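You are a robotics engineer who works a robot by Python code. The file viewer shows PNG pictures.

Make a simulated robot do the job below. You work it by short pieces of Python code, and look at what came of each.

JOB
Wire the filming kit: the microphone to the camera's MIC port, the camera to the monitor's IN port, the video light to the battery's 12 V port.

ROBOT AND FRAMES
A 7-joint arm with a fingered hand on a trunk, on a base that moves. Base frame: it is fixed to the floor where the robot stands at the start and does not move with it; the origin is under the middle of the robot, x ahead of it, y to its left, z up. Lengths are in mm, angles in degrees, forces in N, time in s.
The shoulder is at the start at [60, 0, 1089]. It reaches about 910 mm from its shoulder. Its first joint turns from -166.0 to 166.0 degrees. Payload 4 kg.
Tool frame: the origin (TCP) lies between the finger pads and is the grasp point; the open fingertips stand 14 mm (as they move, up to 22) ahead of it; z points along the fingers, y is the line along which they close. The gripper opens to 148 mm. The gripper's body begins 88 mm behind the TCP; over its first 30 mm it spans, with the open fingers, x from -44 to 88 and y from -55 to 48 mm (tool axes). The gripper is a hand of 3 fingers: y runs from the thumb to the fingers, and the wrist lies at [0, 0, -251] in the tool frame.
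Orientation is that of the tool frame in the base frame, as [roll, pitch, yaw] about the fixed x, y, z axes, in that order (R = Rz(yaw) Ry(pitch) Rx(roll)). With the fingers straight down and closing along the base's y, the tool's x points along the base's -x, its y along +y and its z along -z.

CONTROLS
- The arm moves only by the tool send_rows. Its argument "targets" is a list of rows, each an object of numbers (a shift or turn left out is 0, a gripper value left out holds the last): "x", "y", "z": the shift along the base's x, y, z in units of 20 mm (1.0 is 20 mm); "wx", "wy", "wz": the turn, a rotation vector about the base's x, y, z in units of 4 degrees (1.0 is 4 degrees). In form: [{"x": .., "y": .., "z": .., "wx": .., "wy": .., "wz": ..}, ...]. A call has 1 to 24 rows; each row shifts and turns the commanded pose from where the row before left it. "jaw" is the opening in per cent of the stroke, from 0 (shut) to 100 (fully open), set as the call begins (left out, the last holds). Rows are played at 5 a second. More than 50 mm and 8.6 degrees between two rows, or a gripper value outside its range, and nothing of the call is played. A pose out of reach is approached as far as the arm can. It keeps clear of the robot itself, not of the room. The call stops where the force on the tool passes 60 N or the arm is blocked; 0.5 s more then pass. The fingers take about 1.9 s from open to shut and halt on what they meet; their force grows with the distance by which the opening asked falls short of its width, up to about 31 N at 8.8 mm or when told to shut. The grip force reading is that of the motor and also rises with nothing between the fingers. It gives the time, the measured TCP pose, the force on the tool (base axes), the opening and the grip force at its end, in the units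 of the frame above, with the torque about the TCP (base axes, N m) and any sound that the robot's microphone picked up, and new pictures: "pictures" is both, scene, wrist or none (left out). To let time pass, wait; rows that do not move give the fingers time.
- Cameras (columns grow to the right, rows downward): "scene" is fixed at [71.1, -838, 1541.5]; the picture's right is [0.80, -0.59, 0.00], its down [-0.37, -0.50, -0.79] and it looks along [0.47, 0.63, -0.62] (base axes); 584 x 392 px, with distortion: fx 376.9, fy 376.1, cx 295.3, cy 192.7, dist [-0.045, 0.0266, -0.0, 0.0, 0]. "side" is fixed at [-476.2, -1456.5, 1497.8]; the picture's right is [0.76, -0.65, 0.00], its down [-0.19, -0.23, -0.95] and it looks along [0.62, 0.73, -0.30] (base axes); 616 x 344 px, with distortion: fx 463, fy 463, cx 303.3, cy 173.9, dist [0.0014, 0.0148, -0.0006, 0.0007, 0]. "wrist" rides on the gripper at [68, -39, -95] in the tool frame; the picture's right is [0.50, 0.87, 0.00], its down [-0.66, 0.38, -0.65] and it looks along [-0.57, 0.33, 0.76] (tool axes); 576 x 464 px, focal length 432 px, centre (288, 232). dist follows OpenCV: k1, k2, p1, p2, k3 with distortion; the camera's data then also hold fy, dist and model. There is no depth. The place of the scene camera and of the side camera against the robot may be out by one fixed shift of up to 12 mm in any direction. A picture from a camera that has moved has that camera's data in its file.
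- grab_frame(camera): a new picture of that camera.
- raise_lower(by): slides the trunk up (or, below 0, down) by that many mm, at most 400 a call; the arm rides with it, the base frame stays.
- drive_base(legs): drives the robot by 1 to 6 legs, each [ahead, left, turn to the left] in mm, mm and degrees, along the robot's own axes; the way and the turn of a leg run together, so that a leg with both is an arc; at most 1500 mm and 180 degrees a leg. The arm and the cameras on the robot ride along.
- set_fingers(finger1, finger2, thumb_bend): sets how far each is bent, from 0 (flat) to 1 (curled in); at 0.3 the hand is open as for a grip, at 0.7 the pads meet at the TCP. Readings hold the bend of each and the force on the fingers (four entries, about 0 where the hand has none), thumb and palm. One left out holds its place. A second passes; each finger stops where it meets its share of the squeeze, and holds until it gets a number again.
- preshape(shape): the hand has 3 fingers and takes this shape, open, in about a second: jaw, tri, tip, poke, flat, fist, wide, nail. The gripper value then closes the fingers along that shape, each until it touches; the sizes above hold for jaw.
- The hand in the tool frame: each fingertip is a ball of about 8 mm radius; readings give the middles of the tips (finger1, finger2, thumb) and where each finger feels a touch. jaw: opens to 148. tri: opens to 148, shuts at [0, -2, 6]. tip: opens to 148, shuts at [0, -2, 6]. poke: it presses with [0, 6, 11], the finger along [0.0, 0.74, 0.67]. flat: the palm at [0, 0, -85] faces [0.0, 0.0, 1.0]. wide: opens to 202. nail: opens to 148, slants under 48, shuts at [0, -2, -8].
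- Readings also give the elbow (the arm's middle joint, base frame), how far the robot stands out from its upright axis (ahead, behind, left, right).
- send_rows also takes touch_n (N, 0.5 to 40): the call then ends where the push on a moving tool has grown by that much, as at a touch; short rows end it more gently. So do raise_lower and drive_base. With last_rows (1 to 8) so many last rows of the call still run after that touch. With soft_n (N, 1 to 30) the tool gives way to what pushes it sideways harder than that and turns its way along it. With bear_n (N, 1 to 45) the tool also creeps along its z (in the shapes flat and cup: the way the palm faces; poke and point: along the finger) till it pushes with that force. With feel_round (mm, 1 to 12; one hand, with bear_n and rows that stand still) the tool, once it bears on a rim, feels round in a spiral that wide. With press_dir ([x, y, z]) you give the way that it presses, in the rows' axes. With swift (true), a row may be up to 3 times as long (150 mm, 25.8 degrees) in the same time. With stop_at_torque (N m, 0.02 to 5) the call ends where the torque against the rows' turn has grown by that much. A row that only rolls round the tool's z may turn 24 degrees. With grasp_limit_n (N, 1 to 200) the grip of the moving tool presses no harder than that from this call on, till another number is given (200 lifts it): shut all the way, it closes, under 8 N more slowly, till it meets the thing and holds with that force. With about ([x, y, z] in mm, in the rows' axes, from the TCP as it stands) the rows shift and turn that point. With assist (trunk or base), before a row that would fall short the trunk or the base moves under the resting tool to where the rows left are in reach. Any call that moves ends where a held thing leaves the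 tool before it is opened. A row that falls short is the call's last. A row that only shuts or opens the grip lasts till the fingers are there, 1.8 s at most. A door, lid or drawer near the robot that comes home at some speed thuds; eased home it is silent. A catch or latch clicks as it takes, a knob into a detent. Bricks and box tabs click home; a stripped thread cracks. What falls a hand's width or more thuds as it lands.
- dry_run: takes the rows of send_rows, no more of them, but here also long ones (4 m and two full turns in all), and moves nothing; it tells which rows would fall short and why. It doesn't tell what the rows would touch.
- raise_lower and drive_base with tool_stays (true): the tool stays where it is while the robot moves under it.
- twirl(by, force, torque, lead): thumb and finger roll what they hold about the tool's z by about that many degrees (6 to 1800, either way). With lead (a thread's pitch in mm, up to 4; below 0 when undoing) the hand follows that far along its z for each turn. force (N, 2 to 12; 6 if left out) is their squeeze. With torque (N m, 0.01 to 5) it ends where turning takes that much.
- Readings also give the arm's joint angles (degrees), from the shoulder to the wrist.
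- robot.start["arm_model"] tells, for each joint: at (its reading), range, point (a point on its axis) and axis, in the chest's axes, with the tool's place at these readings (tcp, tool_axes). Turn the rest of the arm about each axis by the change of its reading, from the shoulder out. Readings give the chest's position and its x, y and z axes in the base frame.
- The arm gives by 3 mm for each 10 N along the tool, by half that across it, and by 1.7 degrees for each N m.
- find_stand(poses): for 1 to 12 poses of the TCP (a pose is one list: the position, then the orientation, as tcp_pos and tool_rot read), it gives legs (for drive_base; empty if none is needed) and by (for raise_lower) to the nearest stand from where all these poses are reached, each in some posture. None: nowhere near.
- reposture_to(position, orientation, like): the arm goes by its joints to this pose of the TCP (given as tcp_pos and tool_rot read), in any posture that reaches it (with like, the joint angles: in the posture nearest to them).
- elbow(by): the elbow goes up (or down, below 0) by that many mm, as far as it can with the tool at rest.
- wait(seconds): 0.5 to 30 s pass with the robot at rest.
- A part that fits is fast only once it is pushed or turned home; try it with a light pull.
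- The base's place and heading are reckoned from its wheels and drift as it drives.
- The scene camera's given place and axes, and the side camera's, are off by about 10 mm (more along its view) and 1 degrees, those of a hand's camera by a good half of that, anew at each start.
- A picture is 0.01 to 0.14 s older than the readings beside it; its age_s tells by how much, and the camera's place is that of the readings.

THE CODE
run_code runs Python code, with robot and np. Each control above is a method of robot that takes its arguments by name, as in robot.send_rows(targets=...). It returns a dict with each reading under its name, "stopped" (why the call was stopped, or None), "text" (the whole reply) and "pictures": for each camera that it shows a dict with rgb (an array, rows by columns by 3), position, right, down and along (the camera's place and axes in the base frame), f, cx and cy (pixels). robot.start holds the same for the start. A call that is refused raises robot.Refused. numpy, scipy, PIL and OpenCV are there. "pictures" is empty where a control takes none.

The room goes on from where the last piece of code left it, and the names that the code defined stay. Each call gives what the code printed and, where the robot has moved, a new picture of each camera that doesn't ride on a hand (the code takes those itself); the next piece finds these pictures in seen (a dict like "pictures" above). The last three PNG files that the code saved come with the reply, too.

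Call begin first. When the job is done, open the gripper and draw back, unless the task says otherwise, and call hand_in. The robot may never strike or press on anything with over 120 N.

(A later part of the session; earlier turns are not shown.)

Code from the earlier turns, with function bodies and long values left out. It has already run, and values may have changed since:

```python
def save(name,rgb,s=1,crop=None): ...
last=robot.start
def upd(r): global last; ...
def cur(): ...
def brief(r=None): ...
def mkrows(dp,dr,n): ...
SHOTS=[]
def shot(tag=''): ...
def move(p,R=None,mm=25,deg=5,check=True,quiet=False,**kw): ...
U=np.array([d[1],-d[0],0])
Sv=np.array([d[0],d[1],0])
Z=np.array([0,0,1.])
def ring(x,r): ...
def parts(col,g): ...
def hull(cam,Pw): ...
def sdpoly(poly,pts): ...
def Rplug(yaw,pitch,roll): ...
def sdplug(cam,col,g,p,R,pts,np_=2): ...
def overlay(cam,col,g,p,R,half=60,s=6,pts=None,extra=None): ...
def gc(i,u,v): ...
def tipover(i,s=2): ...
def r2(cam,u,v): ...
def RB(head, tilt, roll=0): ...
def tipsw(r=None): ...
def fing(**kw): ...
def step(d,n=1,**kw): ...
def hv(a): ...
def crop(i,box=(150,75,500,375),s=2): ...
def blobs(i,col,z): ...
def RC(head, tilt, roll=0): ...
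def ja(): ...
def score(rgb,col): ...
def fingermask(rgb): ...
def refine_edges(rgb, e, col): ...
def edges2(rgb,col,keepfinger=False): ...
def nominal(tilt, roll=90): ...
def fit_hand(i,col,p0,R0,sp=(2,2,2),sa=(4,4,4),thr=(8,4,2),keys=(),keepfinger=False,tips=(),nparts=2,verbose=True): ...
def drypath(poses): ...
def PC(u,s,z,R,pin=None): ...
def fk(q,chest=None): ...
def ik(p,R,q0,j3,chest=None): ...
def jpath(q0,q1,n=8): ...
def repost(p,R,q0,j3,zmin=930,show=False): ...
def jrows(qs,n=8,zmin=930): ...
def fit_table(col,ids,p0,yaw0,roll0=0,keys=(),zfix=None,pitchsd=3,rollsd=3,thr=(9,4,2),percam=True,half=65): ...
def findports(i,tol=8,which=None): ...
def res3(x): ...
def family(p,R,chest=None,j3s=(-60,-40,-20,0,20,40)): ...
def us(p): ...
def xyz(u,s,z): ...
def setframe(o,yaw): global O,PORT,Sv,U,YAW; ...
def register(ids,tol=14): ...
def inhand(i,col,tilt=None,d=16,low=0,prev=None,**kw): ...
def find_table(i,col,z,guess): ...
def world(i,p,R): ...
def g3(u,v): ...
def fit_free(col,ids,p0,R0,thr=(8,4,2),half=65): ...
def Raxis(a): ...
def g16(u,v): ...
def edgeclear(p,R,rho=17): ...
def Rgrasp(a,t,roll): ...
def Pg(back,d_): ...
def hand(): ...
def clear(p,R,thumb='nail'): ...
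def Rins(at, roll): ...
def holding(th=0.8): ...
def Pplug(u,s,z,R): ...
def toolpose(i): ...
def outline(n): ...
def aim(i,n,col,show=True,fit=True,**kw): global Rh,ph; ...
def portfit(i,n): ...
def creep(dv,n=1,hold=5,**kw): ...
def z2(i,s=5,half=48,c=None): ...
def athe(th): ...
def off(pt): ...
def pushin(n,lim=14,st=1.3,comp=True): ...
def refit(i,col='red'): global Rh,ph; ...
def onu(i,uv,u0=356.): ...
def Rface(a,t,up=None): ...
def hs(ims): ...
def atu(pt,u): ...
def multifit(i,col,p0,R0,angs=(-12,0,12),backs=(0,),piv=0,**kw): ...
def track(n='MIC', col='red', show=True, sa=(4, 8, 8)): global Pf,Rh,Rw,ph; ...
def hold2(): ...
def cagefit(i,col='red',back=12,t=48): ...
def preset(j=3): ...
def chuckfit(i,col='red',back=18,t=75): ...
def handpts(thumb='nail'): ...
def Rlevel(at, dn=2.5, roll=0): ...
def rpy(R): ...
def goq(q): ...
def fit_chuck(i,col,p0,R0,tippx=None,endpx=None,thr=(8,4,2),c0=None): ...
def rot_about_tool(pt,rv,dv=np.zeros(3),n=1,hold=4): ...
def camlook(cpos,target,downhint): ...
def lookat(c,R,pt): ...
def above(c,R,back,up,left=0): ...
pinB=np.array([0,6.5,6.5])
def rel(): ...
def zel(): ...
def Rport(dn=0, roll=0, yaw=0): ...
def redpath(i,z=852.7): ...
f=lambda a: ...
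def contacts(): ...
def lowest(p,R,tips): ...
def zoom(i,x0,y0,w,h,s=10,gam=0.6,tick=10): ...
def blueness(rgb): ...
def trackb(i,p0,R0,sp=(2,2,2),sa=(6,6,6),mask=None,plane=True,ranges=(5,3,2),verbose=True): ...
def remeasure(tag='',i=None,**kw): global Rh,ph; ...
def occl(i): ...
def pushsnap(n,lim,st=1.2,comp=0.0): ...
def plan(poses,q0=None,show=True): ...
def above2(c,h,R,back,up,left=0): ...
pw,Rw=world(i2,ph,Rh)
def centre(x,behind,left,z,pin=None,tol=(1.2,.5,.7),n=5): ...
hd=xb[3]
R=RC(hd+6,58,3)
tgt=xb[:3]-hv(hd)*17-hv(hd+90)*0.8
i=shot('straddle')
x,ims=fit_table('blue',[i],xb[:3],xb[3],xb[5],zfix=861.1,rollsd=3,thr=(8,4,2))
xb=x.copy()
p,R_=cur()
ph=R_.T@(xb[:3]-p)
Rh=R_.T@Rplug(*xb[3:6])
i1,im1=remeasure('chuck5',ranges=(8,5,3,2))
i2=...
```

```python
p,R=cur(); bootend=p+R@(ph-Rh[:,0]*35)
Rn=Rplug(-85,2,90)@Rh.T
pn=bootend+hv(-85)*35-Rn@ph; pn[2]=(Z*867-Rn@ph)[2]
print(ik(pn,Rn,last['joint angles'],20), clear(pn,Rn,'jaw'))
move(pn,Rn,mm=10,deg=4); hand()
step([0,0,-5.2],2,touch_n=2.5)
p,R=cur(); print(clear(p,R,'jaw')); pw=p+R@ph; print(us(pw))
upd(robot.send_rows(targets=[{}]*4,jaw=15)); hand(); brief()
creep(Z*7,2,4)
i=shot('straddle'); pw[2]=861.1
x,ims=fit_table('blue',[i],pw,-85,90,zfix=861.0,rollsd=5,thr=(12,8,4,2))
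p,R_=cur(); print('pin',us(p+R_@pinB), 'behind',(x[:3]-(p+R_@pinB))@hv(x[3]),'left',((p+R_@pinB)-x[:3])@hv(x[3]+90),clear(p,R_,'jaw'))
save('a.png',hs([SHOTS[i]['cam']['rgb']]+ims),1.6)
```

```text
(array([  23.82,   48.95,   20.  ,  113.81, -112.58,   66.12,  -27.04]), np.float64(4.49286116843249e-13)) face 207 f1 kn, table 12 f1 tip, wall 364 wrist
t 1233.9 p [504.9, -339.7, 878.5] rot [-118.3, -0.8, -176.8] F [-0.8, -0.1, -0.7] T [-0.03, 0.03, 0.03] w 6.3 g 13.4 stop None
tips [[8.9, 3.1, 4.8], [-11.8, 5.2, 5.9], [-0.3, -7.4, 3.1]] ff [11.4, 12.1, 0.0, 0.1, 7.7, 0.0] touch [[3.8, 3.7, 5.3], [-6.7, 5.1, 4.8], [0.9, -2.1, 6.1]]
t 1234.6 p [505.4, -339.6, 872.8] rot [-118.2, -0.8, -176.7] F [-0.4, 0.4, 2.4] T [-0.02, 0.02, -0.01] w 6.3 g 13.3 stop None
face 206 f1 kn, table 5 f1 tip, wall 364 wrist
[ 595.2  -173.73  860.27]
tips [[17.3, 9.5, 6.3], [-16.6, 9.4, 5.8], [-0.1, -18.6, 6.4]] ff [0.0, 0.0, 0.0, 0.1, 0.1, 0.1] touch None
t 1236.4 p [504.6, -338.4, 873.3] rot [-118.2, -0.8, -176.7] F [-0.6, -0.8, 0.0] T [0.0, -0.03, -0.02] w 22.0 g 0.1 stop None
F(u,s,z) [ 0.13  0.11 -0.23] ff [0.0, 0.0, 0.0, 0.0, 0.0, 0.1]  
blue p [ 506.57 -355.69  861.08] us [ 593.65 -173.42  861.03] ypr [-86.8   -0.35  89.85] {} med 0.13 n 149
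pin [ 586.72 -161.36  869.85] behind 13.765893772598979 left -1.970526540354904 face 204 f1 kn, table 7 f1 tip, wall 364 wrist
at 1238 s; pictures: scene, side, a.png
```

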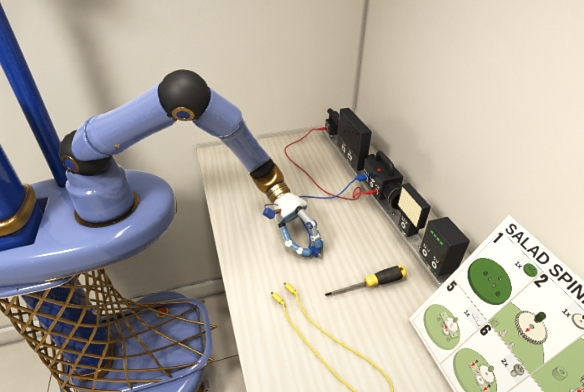

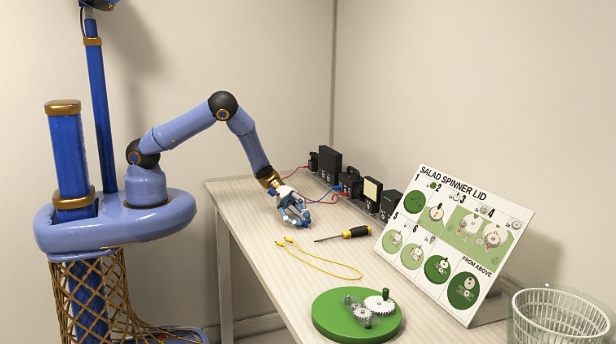

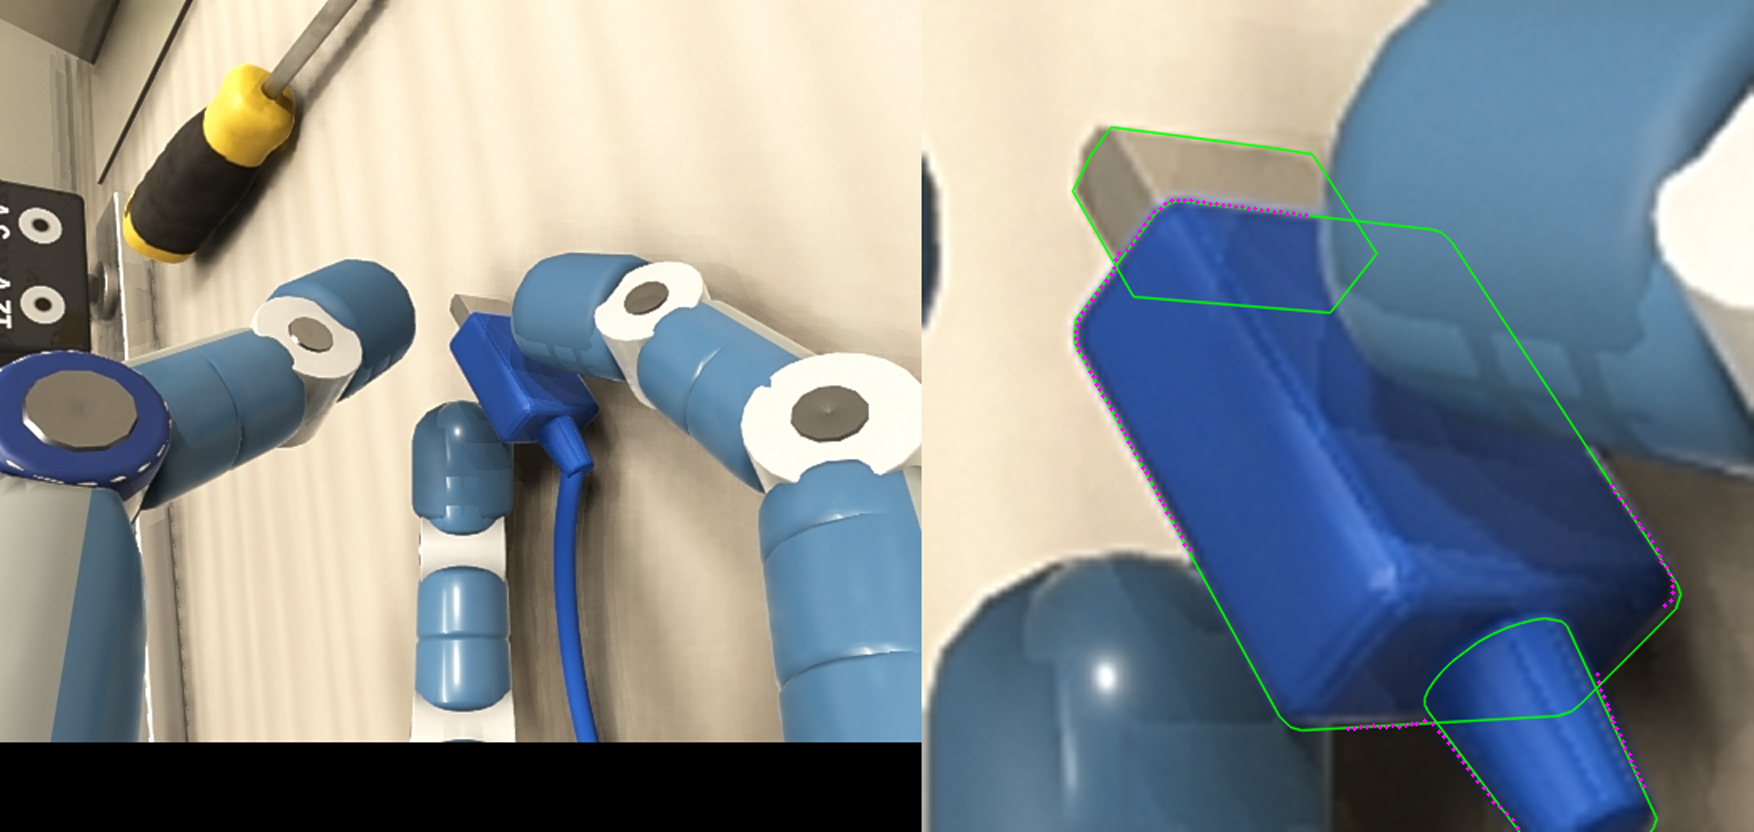

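```python
xb=x.copy(); hd=xb[3]; TILT=60; R=RC(hd+3.5,60,0)
tgt=xb[:3]-hv(hd)*17.5; tgt[2]=866
move(tgt-R@pinB,R,touch_n=2.5); upd(robot.wait(seconds=0.5))
ok=centre(xb,17.5,0,862.8,tol=(1.3,.9,.9),n=3)
i=shot('straddle'); x,ims=fit_table('blue',[i],xb[:3],xb[3],xb[5],zfix=861.1,rollsd=3,thr=(8,4,2))
p,R_=cur(); print('pin',us(p+R_@pinB), 'behind',(x[:3]-(p+R_@pinB))@hv(x[3]),'left',((p+R_@pinB)-x[:3])@hv(x[3]+90)); xb=x.copy()
upd(robot.send_rows(targets=[{}]*6,jaw=0,grasp_limit_n=5)); brief(); hand()
p,R_=cur(); ph=R_.T@(xb[:3]-p); Rh=R_.T@Rplug(*xb[3:6])
i1,im1=remeasure('chuck5',ranges=(8,5,3,2)); contacts(); print(zel())
if holding(2):
    step([0,0,8],2); hand()
    upd(robot.send_rows(targets=[{}]*4,jaw=0,grasp_limit_n=9)); hand()
    upd(robot.send_rows(targets=[{}]*4,jaw=0,grasp_limit_n=13)); hand()
    i2,im2=remeasure('chuck13',ranges=(8,5,3,2)); contacts(); print(zel())
    save('a.png',hs([im1,im2]))
```

```text
t 1238.4 p [507.8, -334.1, 874.9] rot [-120.4, 0.1, -173.2] F [-0.3, -0.3, -0.5] T [0.03, -0.02, -0.02] w 21.6 g 0.1 stop None
  err fwd,left,up [ 1.4  -2.28 -3.5 ]
  err fwd,left,up [-1.37  1.88 -1.8 ]
  err fwd,left,up [ 0.15 -1.31  2.2 ]
blue p [ 507.04 -355.72  861.1 ] us [ 594.11 -173.3   861.05] ypr [-86.81  -0.39  90.08] {} med 0.12 n 156
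pin [ 587.61 -157.21  864.25] behind 17.35049256144777 left -0.0801642392798868
t 1244.7 p [505.7, -336.0, 873.3] rot [-120.4, 0.1, -173.2] F [0.4, 0.1, 1.0] T [-0.01, -0.02, 0.01] w 6.2 g 5.4 stop None
tips [[11.0, 5.0, 5.4], [-12.3, 5.4, 6.3], [-0.3, -9.1, 4.7]] ff [4.8, 4.8, 0.1, 0.0, 2.7, 0.0] touch [[5.4, 4.5, 5.6], [-5.9, 6.5, 6.0], [-0.5, -3.5, 7.6]]
d [ 0.6 -0.8 -1.2 -0.3  2.8 -2.8] sd [0.2 0.4 0.2 1.4 0.5 0.7] n 75 med 0.11
  in hand roll -0.3 pitch(down) 2.0 yaw(left) -0.8 | table frame roll 89.8 pitch(down) 2.4 yaw(left) -65.4 front [ 595.45 -173.41  860.21]
f1 tip in plug frame [-18.36   5.18  11.41] touch [-18.03   5.55   5.81]
f2 tip in plug frame [-18.07   4.5  -11.9 ] touch [-18.77   3.64  -5.49]
0.7999570761975984
t 1245.6 p [505.0, -336.7, 880.6] rot [-120.4, 0.1, -173.2] F [1.1, -0.4, -0.5] T [0.02, -0.01, 0.0] w 6.2 g 4.9 stop None
tips [[11.0, 5.0, 5.4], [-11.9, 7.4, 5.9], [0.1, -7.7, 5.0]] ff [5.1, 5.0, 0.0, 0.0, 2.1, 0.1] touch [[5.0, 5.5, 6.5], [-6.2, 5.9, 6.0], [-0.3, -2.7, 7.7]]
tips [[11.0, 5.0, 5.4], [-11.3, 5.4, 5.9], [-0.6, -7.6, 3.6]] ff [8.5, 8.4, 0.0, 0.1, 4.3, 0.0] touch [[4.7, 4.8, 5.1], [-6.0, 6.1, 5.5], [0.6, -2.4, 6.9]]
tips [[9.9, 5.0, 6.5], [-11.3, 5.4, 5.9], [-0.7, -6.7, 3.4]] ff [12.5, 12.1, 0.0, 0.0, 7.2, 0.0] touch [[5.6, 5.2, 5.9], [-5.9, 5.8, 5.0], [-0.6, -1.0, 7.2]]
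d [-0.8 -1.8  0.1 -2.2  0.4 -2.9] sd [0.2 0.4 0.2 1.7 0.6 0.7] n 71 med 0.13
  in hand roll -2.5 pitch(down) 4.8 yaw(left) -0.4 | table frame roll 87.6 pitch(down) 5.2 yaw(left) -65.1 front [ 594.52 -173.45  865.65]
f1 tip in plug frame [-16.98   5.23  10.3 ] touch [-17.64   5.49   6.01]
f2 tip in plug frame [-17.85   6.03 -10.88] touch [-18.8    5.82  -5.48]
1.4109556462506885
at 1247 s; pictures: scene, side, a.png
```

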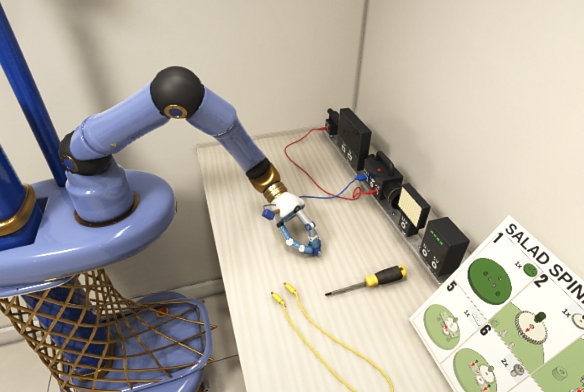

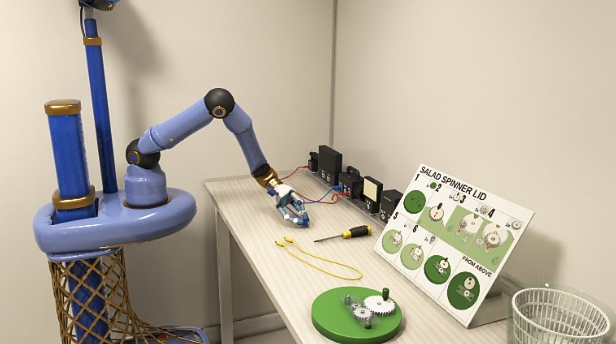

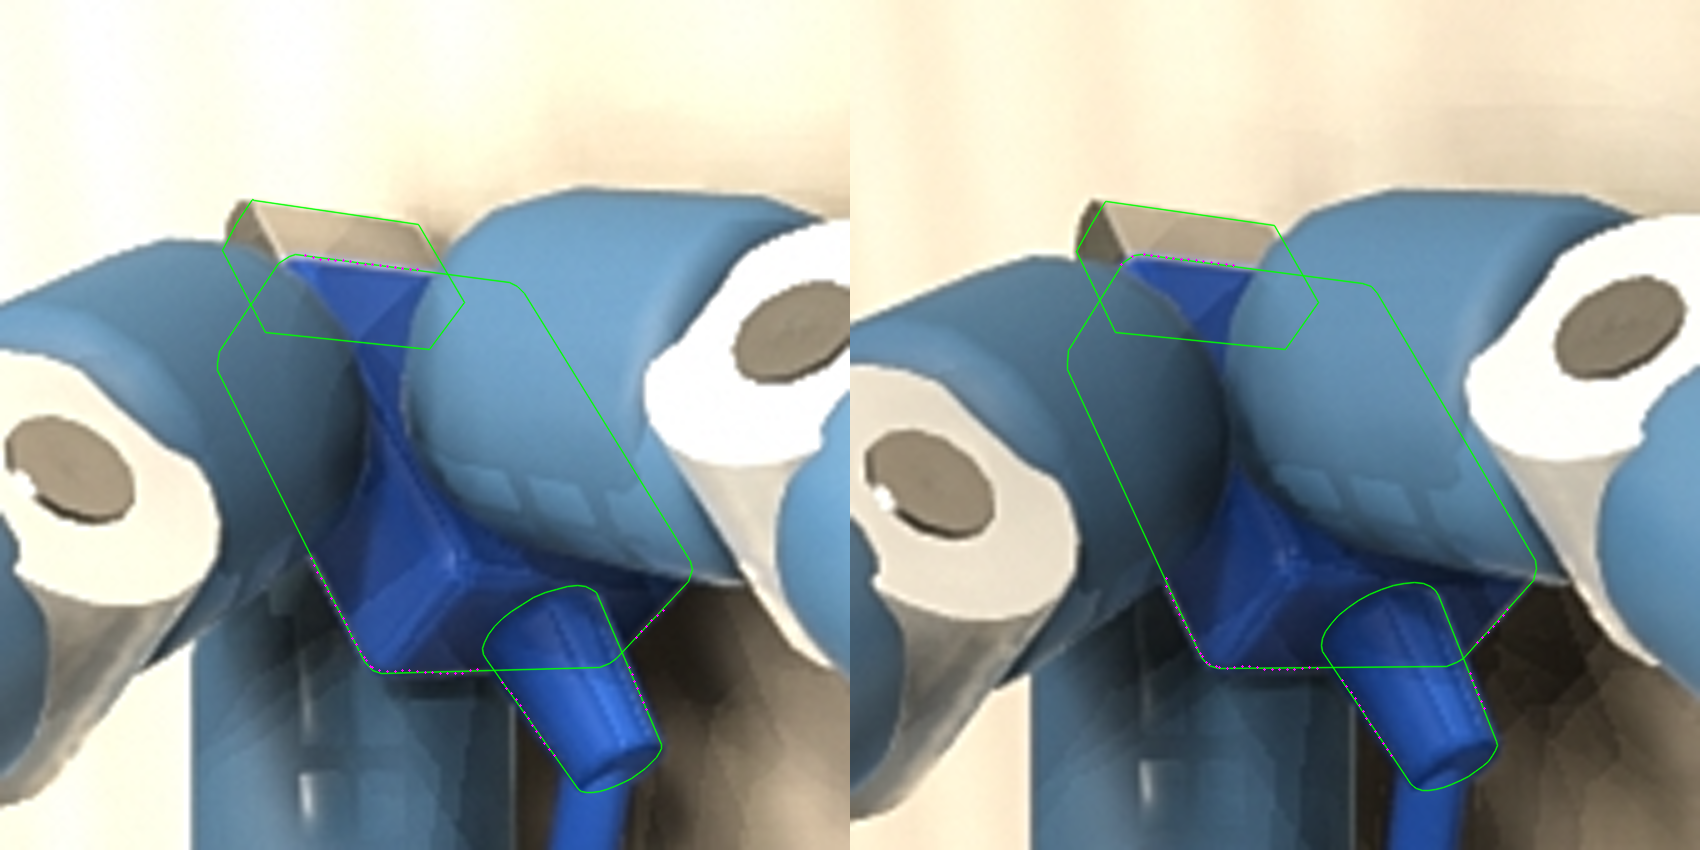

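```python
Rp=Rport(2,1.5)
W=[((610,-120,925),Rplug(-65,0,75)@Rh.T,20),((650,-10,960),Rplug(-40,0,45)@Rh.T,5),((705,100,955),Rplug(-24,2,15)@Rh.T,-8),((770,164,932),Rp,-10)]
qs=plan([(Pplug(*w,R),R,j3) for w,R,j3 in W])
assert all(abs(q[4])<160 for q in qs)
step([0,0,15],1)
for q in qs:
    goq(q); hand()
    if not holding(3): break
upd(robot.wait(seconds=0.5))
i1,im1=remeasure('preIN'); print(findports(i1,10)); contacts(); print(zel())
save('a.png',hs([SHOTS[i1]['cam']['rgb'],im1]),1.3)
```

```text
[  21.   38.   20.  126. -125.   64.  -37.] err 0.0 elbow [ 320.   26. 1333.]
[  -5.   35.    5.  127. -126.   62.  -63.] err 0.0 elbow [ 317.  119. 1345.]
[ -27.   46.   -8.  117. -125.   65.  -86.] err 0.0 elbow [ 337.  215. 1297.]
[ -31.   59.  -10.   99. -124.   66. -101.] err 0.0 elbow [ 362.  252. 1232.]
    [ 592. -137.  899.] face 212 f1 kn, table 30 f1 tip, wall 356 wrist
    [ 596. -120.  917.] face 211 f1 tip, table 47 f1 kn, wall 345 wrist
    [ 598. -103.  938.] face 210 f1 tip, table 64 f1 kn, wall 335 wrist
    [612. -68. 946.] face 198 f1 tip, table 66 f1 kn, wall 308 wrist
    [624. -33. 957.] face 186 th tip, table 71 f1 kn, wall 282 wrist
    [634.   6. 970.] face 176 th tip, table 79 f1 kn, wall 256 wrist
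    [653.  37. 964.] face 156 th tip, table 69 f1 kn, wall 231 wrist
    [670.  73. 961.] face 139 th tip, table 63 f1 kn, wall 204 wrist
    [686. 114. 960.] face 124 th tip, table 61 f1 kn, wall 174 wrist
    [709. 134. 952.] face 101 th tip, table 52 f1 kn, wall 159 wrist
    [730. 154. 943.] face 80 th tip, table 43 f1 kn, wall 144 wrist
    [749. 177. 934.] face 61 th tip, table 34 f1 kn, wall 128 wrist
t 1248.0 p [504.7, -335.9, 894.7] rot [-120.4, 0.1, -173.2] F [-0.2, -0.9, 0.3] T [-0.04, 0.04, 0.0] w 5.9 g 12.7 stop None
t 1249.1 p [531.5, -290.6, 937.4] rot [-115.4, -12.6, -154.5] F [0.0, -0.2, -0.3] T [0.01, 0.02, -0.02] w 6.5 g 12.7 stop None
J [19.9, 37.3, 18.7, 126.4, -124.5, 62.9, -37.1] elbow [ 320.85   29.49 1335.75]
tips [[9.9, 5.0, 6.5], [-11.3, 5.4, 5.9], [-0.7, -6.7, 3.4]] ff [13.6, 13.0, 0.1, 0.0, 6.2, 0.1] touch [[4.7, 5.5, 6.7], [-5.4, 6.4, 4.1], [0.3, -1.4, 7.1]]
t 1250.4 p [602.0, -200.0, 968.2] rot [-115.4, -42.5, -129.5] F [0.5, 0.5, 0.5] T [0.01, 0.01, 0.02] w 6.4 g 13.1 stop None
J [-5.2, 34.5, 4.4, 127.4, -126.0, 62.0, -62.5] elbow [ 315.03  120.45 1348.15]
tips [[9.9, 5.0, 6.5], [-11.3, 5.4, 5.9], [0.1, -7.2, 4.4]] ff [13.8, 13.4, 0.0, 0.0, 5.3, 0.1] touch [[5.5, 5.4, 5.9], [-6.3, 6.1, 4.9], [0.1, -0.7, 7.3]]
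t 1251.6 p [686.6, -114.6, 956.2] rot [-123.2, -72.6, -106.2] F [0.4, -0.2, 0.0] T [0.0, 0.01, 0.01] w 6.1 g 13.2 stop None
J [-26.4, 45.9, -7.3, 116.7, -124.9, 65.8, -86.7] elbow [ 337.11  210.65 1294.75]
tips [[9.9, 5.0, 6.5], [-11.3, 5.4, 5.9], [0.4, -6.5, 4.0]] ff [14.5, 14.1, 0.1, 0.0, 4.8, 0.1] touch [[5.0, 5.8, 6.2], [-6.6, 6.8, 4.9], [0.2, -1.0, 6.4]]
t 1252.8 p [767.0, -73.7, 932.4] rot [-145.9, -85.2, -77.9] F [0.3, 0.5, 0.0] T [0.04, -0.04, -0.01] w 6.3 g 13.2 stop None
J [-31.7, 59.2, -10.7, 98.6, -123.5, 65.4, -100.6] elbow [ 363.06  254.36 1231.45]
tips [[9.9, 5.0, 6.5], [-11.3, 5.4, 5.9], [-0.6, -6.6, 4.4]] ff [14.7, 14.4, 0.0, 0.0, 4.4, 0.1] touch [[4.5, 4.9, 5.3], [-6.0, 5.6, 5.5], [-0.1, -1.0, 7.1]]
d [ 0.  -0.6  0.1 -0.8 -1.2 -0.2] sd [0.2 0.4 0.3 2.  0.7 0.7] n 59 med 0.13
  in hand roll -3.4 pitch(down) 5.0 yaw(left) -1.6 | table frame roll 0.9 pitch(down) 0.8 yaw(left) -0.1 front [772.   163.53 930.56]
[('EAR', array([441.09, 182.02]), 0.9941936738477499, array([-0.51, -1.64])), ('IN', array([218.64, 151.32]), 0.9962593373776555, array([-2.01, -1.85])), ('OUT', array([ 94.63, 134.08]), 1.0024484979852777, array([-3.52, -2.25]))]
f1 tip in plug frame [-16.82   5.65  10.64] touch [-17.73   6.18   5.59]
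f2 tip in plug frame [-18.13   6.73 -10.5 ] touch [-18.83   6.27  -5.1 ]
2.8382100448432146
at 1253 s; pictures: scene, side, a.png
```

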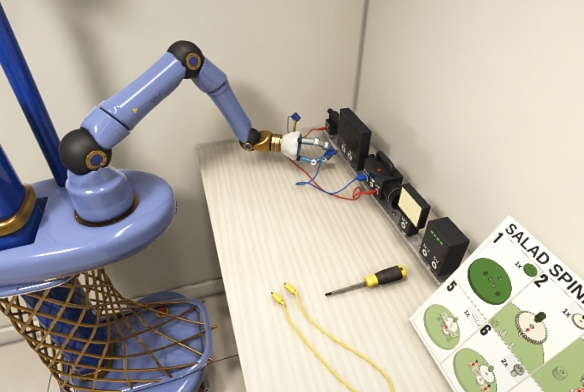

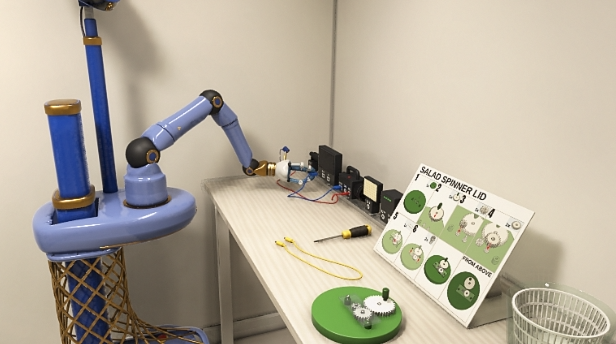

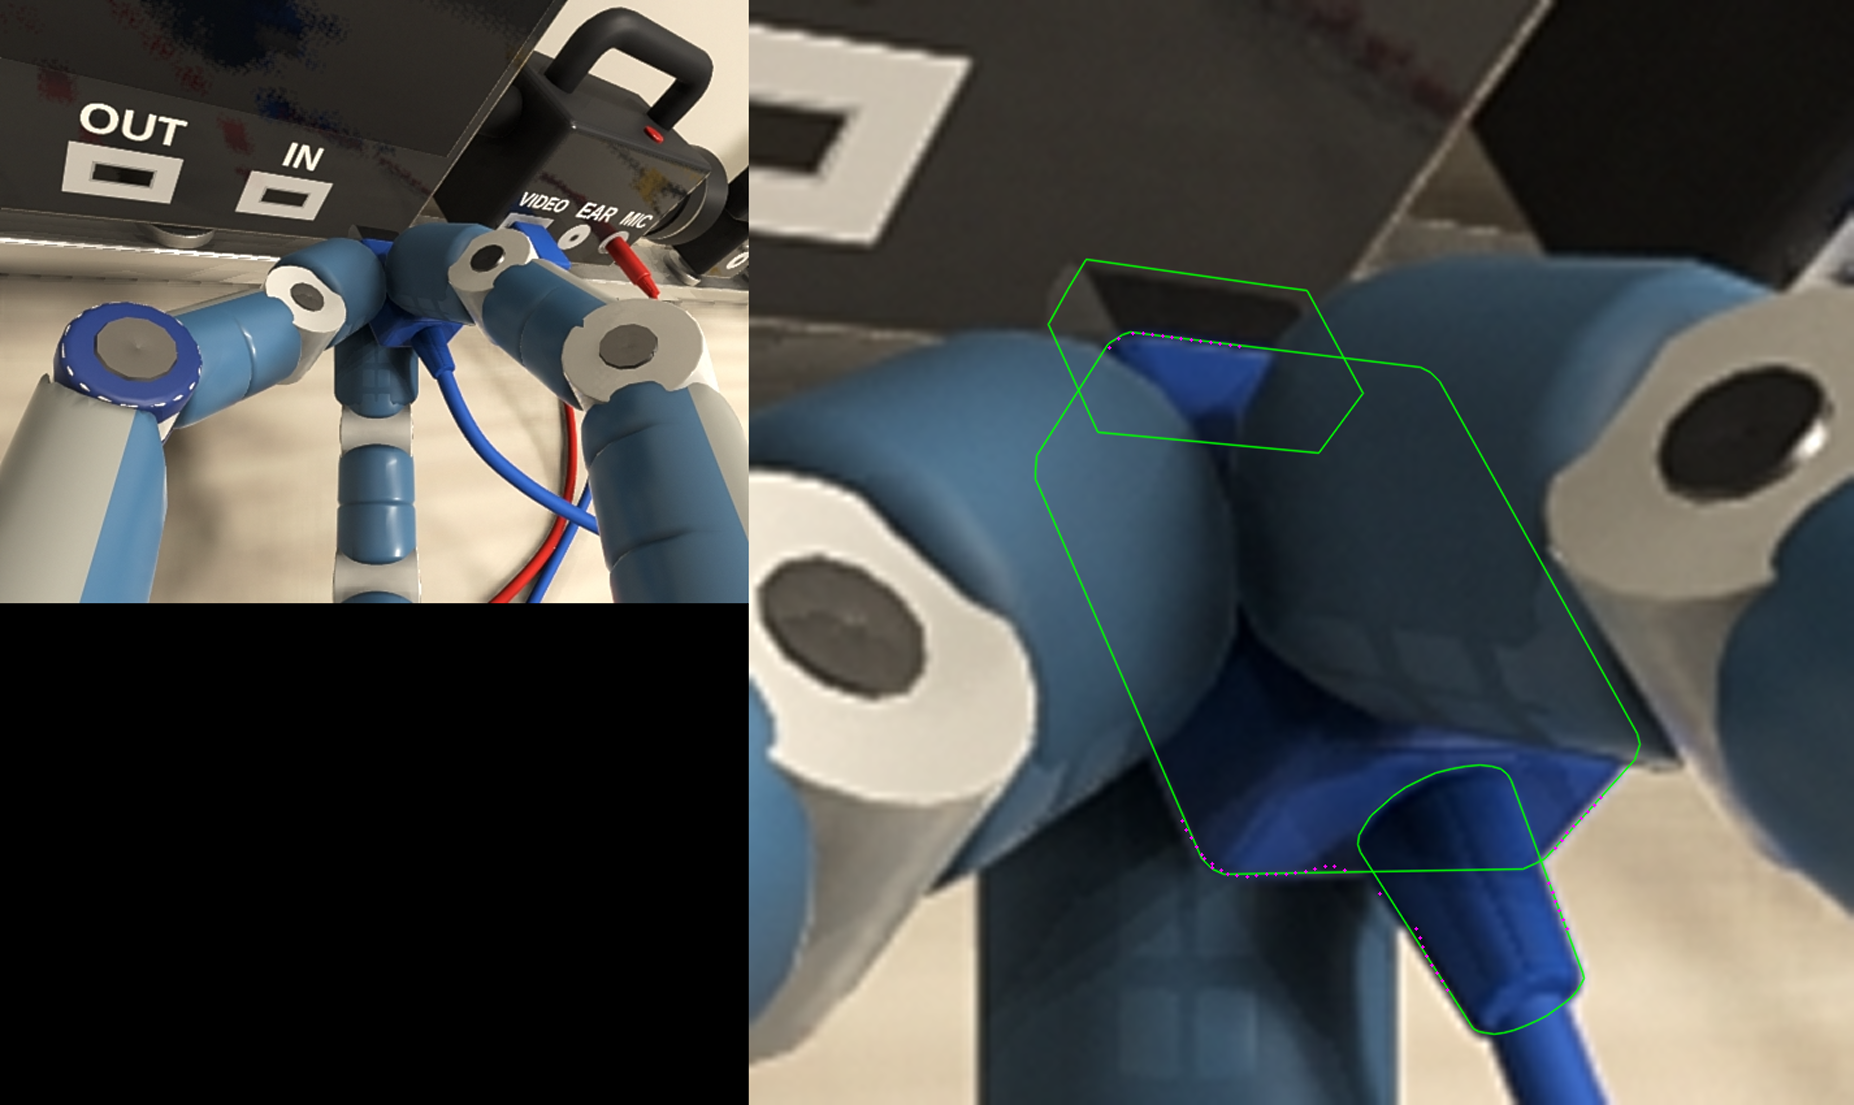

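```python
Rp=Rport(1.5,1.0)
move(Pplug(803,164,910,Rp),Rp,mm=12,deg=3,touch_n=3)
move(Pplug(806,163.7,900.6,Rp),Rp,mm=4,touch_n=2)
upd(robot.wait(seconds=0.5)); hand(); print(last['mean force']); print(clear(*cur(),'jaw'))
i,im0=remeasure('aimIN'); d,im=aim(i,'IN','blue',fit=False); ja()
if abs(d[1])<4 and abs(d[2])<4:
    creep((d[0]-2.2)*U+d[1]*Sv*.8+d[2]*Z*.8,3,3)
    i,im0=remeasure('aimIN'); d,im2=aim(i,'IN','blue',fit=False)
    save('b.png',hs([im2,zoom(i,230,130,100,90,9,0.7)]))
save('a.png',im)
```

```text
t 1255.3 p [795.7, -83.9, 910.3] rot [-149.8, -84.9, -73.9] F [0.2, -0.6, -0.4] T [0.0, -0.01, 0.0] w 6.0 g 13.5 stop None
t 1256.2 p [798.5, -84.5, 902.0] rot [-153.4, -84.4, -70.1] F [-1.3, 0.7, -0.6] T [-0.02, 0.0, 0.04] w 6.0 g 12.9 stop None
tips [[9.9, 5.0, 6.5], [-11.3, 5.4, 5.9], [0.1, -6.6, 5.5]] ff [15.1, 14.9, 0.0, 0.0, 3.3, 0.0] touch [[4.6, 5.3, 5.4], [-6.0, 6.4, 4.5], [-0.5, -1.1, 6.4]]
[-0.27, -0.12, -0.14]
face 24 th tip, table 3 f1 kn, wall 131 wrist
d [ 0.1 -0.  -0.2 -0.1  0.6 -0.4] sd [0.2 0.4 0.3 1.9 0.6 0.7] n 66 med 0.16
  in hand roll -3.4 pitch(down) 5.4 yaw(left) -1.1 | table frame roll 0.9 pitch(down) 2.3 yaw(left) -0.1 front [805.11 163.11 899.66]
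ring scale 0.996 port-tip (u,s,z) [10.01 -0.57 -0.48] | axis left -0.1 up -2.4 | los [ 0.61 -0.56 -0.56] | port corr [-0.37  0.12 -0.46] 65 | if touching: port-tip [0.   8.53 8.61]
J [-29.7, 65.4, -11.0, 89.1, -123.4, 61.5, -102.9] elbow [ 379.96  249.27 1193.85]
F(u,s,z) [-0.36 -0.08  0.25] ff [15.2, 15.3, 0.0, 0.0, 3.4, 0.0]  
d [-0.  -0.  -0.1  0.1  0.4 -0.4] sd [0.2 0.4 0.3 1.9 0.7 0.7] n 64 med 0.15
  in hand roll -3.3 pitch(down) 5.8 yaw(left) -0.7 | table frame roll 1.0 pitch(down) 2.7 yaw(left) -0.4 front [813.55 162.64 900.66]
ring scale 0.998 port-tip (u,s,z) [ 2.43  0.18 -0.9 ] | axis left -0.5 up -2.8 | los [ 0.61 -0.56 -0.56] | port corr [-0.15  0.05 -0.08] 45 | if touching: port-tip [0.   2.39 1.31]
at 1258 s; pictures: scene, side, b.png, a.png
```

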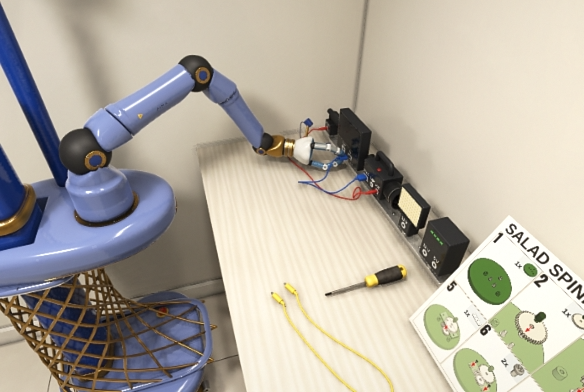

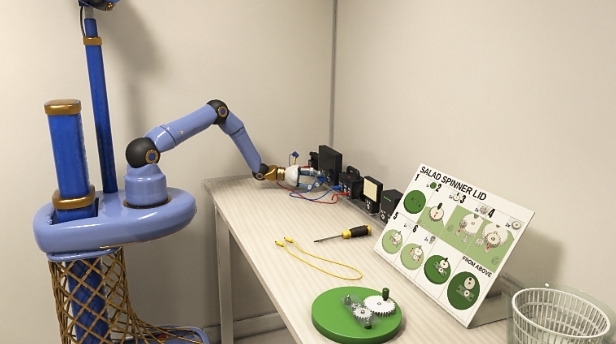

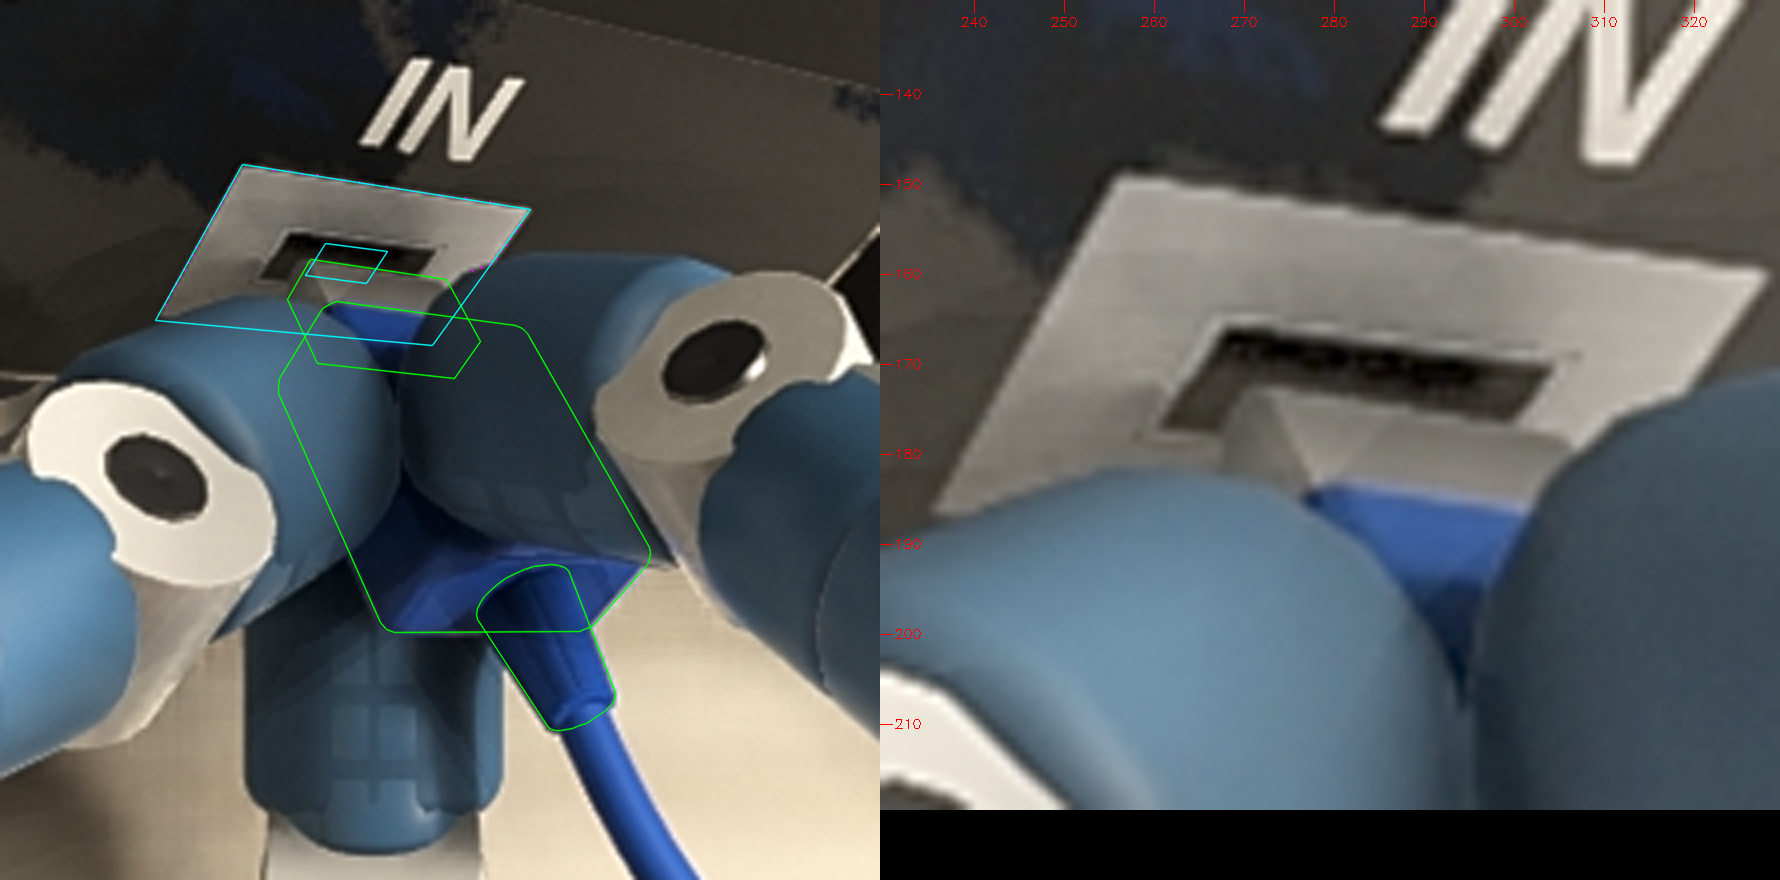

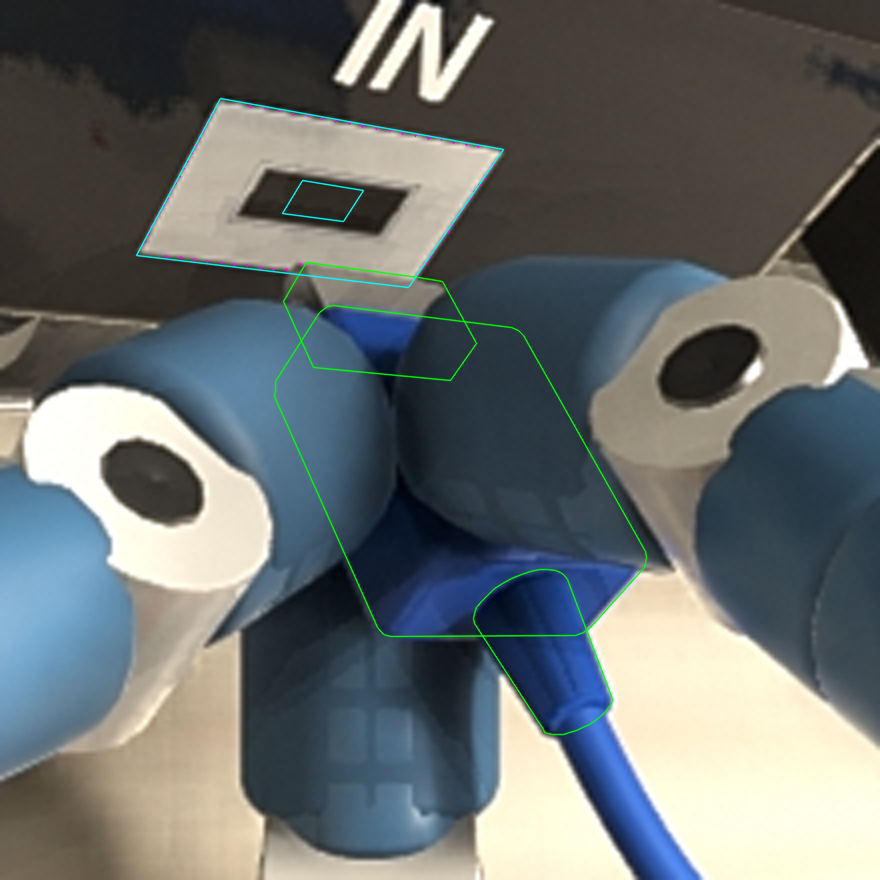

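```python
creep(2.2*U+0.1*Sv-0.6*Z,1,3)
r=pushsnap(7,7.5,st=1.3)
i,im0=remeasure('inIN'); contacts(); hand()
save('a.png',hs([im0,zoom(i,230,130,100,90,9,0.7)]))
```

```text
F(u,s,z) [-0.28  0.1   0.96] ff [15.9, 14.9, 0.0, 0.0, 3.2, 0.0]  
F(u,s,z) [-1.27  0.24  0.98] ff [16.1, 15.1, 0.1, 0.1, 3.5, 0.0]  
F(u,s,z) [-3.01  0.35  1.09] ff [16.4, 15.5, 0.0, 0.0, 3.8, 0.0]  
F(u,s,z) [-3.97  0.52  1.11] ff [16.7, 15.9, 0.0, 0.1, 3.6, 0.0]  
F(u,s,z) [-5.34  0.66  0.8 ] ff [17.0, 16.3, 0.0, 0.0, 3.9, 0.0]  
F(u,s,z) [-6.92  1.34  0.75] ff [17.2, 16.6, 0.0, 0.0, 4.1, 0.0]  
F(u,s,z) [-8.53  1.45  0.41] ff [17.4, 17.0, 0.0, 0.0, 3.8, 0.1]  
d [-1.2 -1.1  0.4 -1.5 -0.9 -3.5] sd [0.2 0.4 0.3 2.1 0.7 0.7] n 62 med 0.18
  in hand roll -4.9 pitch(down) 9.3 yaw(left) -1.8 | table frame roll -0.6 pitch(down) 2.0 yaw(left) -4.3 front [819.24 163.41 900.4 ]
f1 tip in plug frame [-17.48   5.7   10.7 ] touch [-17.51   6.68   5.96]
f2 tip in plug frame [-17.72   5.95 -10.45] touch [-18.28   5.25  -4.97]
tips [[9.8, 5.2, 5.1], [-11.3, 6.4, 6.0], [0.1, -6.6, 5.5]] ff [17.4, 17.0, 0.0, 0.0, 3.8, 0.1] touch [[5.0, 4.6, 5.0], [-5.8, 6.9, 5.4], [1.2, -0.8, 7.1]]
at 1264 s; pictures: scene, side, a.png
```

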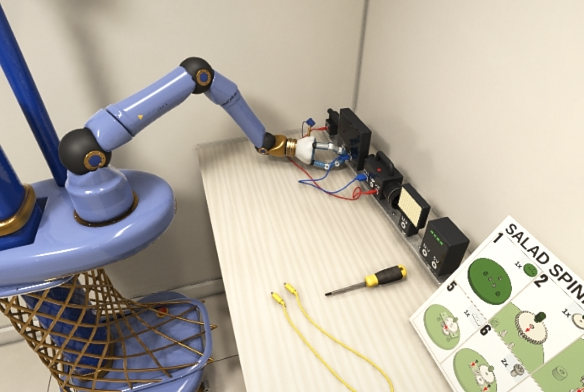

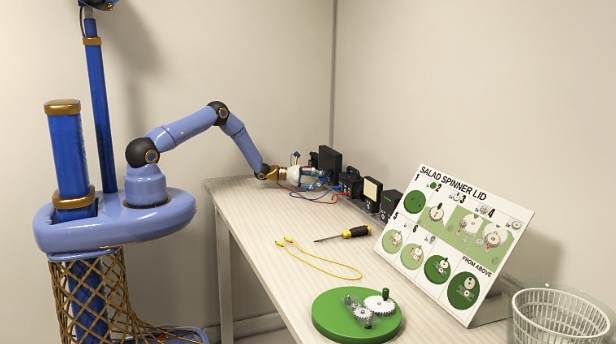

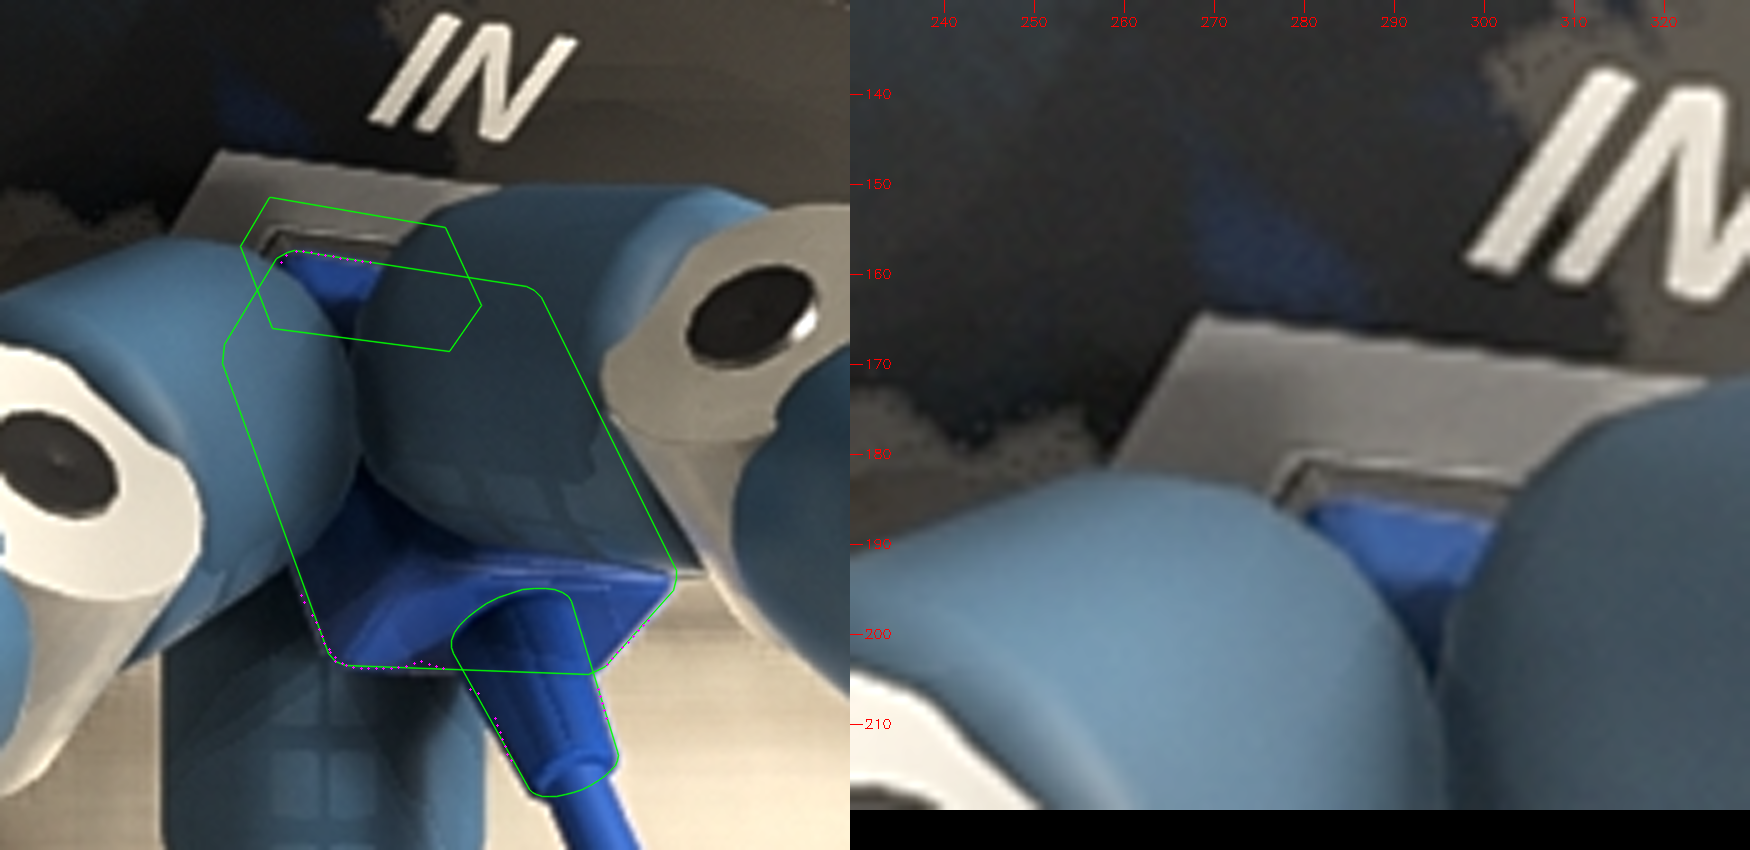

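```python
creep(1.0*U-0.8*Sv,1,3)
r=pushsnap(8,18)
i,im0=remeasure('inIN2'); contacts(); hand()
save('a.png',hs([im0,zoom(i,230,130,100,90,9,0.7)]))
```

```text
F(u,s,z) [-9.41  2.26  0.67] ff [17.0, 16.7, 0.1, 0.0, 4.4, 0.0]  
F(u,s,z) [-10.81   2.1    0.65] ff [17.3, 16.7, 0.1, 0.1, 4.5, 0.0]  
F(u,s,z) [-11.48   2.26   0.64] ff [17.3, 16.8, 0.0, 0.0, 4.5, 0.0]  
F(u,s,z) [-8.78  1.93  0.24] ff [16.9, 16.4, 0.1, 0.0, 4.7, 0.0]  ['heard: snap']
SOUND []
d [-0.3  0.6  0.2 -1.5  0.4  0.3] sd [0.2 0.4 0.3 2.3 0.7 0.7] n 66 med 0.27
  in hand roll -6.3 pitch(down) 9.0 yaw(left) -1.4 | table frame roll -2.1 pitch(down) 2.4 yaw(left) -3.9 front [822.17 162.58 900.12]
f1 tip in plug frame [-17.24   4.93  10.5 ] touch [-17.46   5.16   5.7 ]
f2 tip in plug frame [-17.33   5.74 -10.63] touch [-17.94   6.18  -6.15]
tips [[9.8, 5.2, 5.1], [-11.3, 6.4, 6.0], [-0.2, -7.0, 3.9]] ff [16.9, 16.4, 0.1, 0.0, 4.7, 0.0] touch [[5.0, 5.5, 5.1], [-6.9, 5.8, 5.0], [-0.5, -0.7, 7.3]]
at 1268 s; pictures: scene, side, a.png
```

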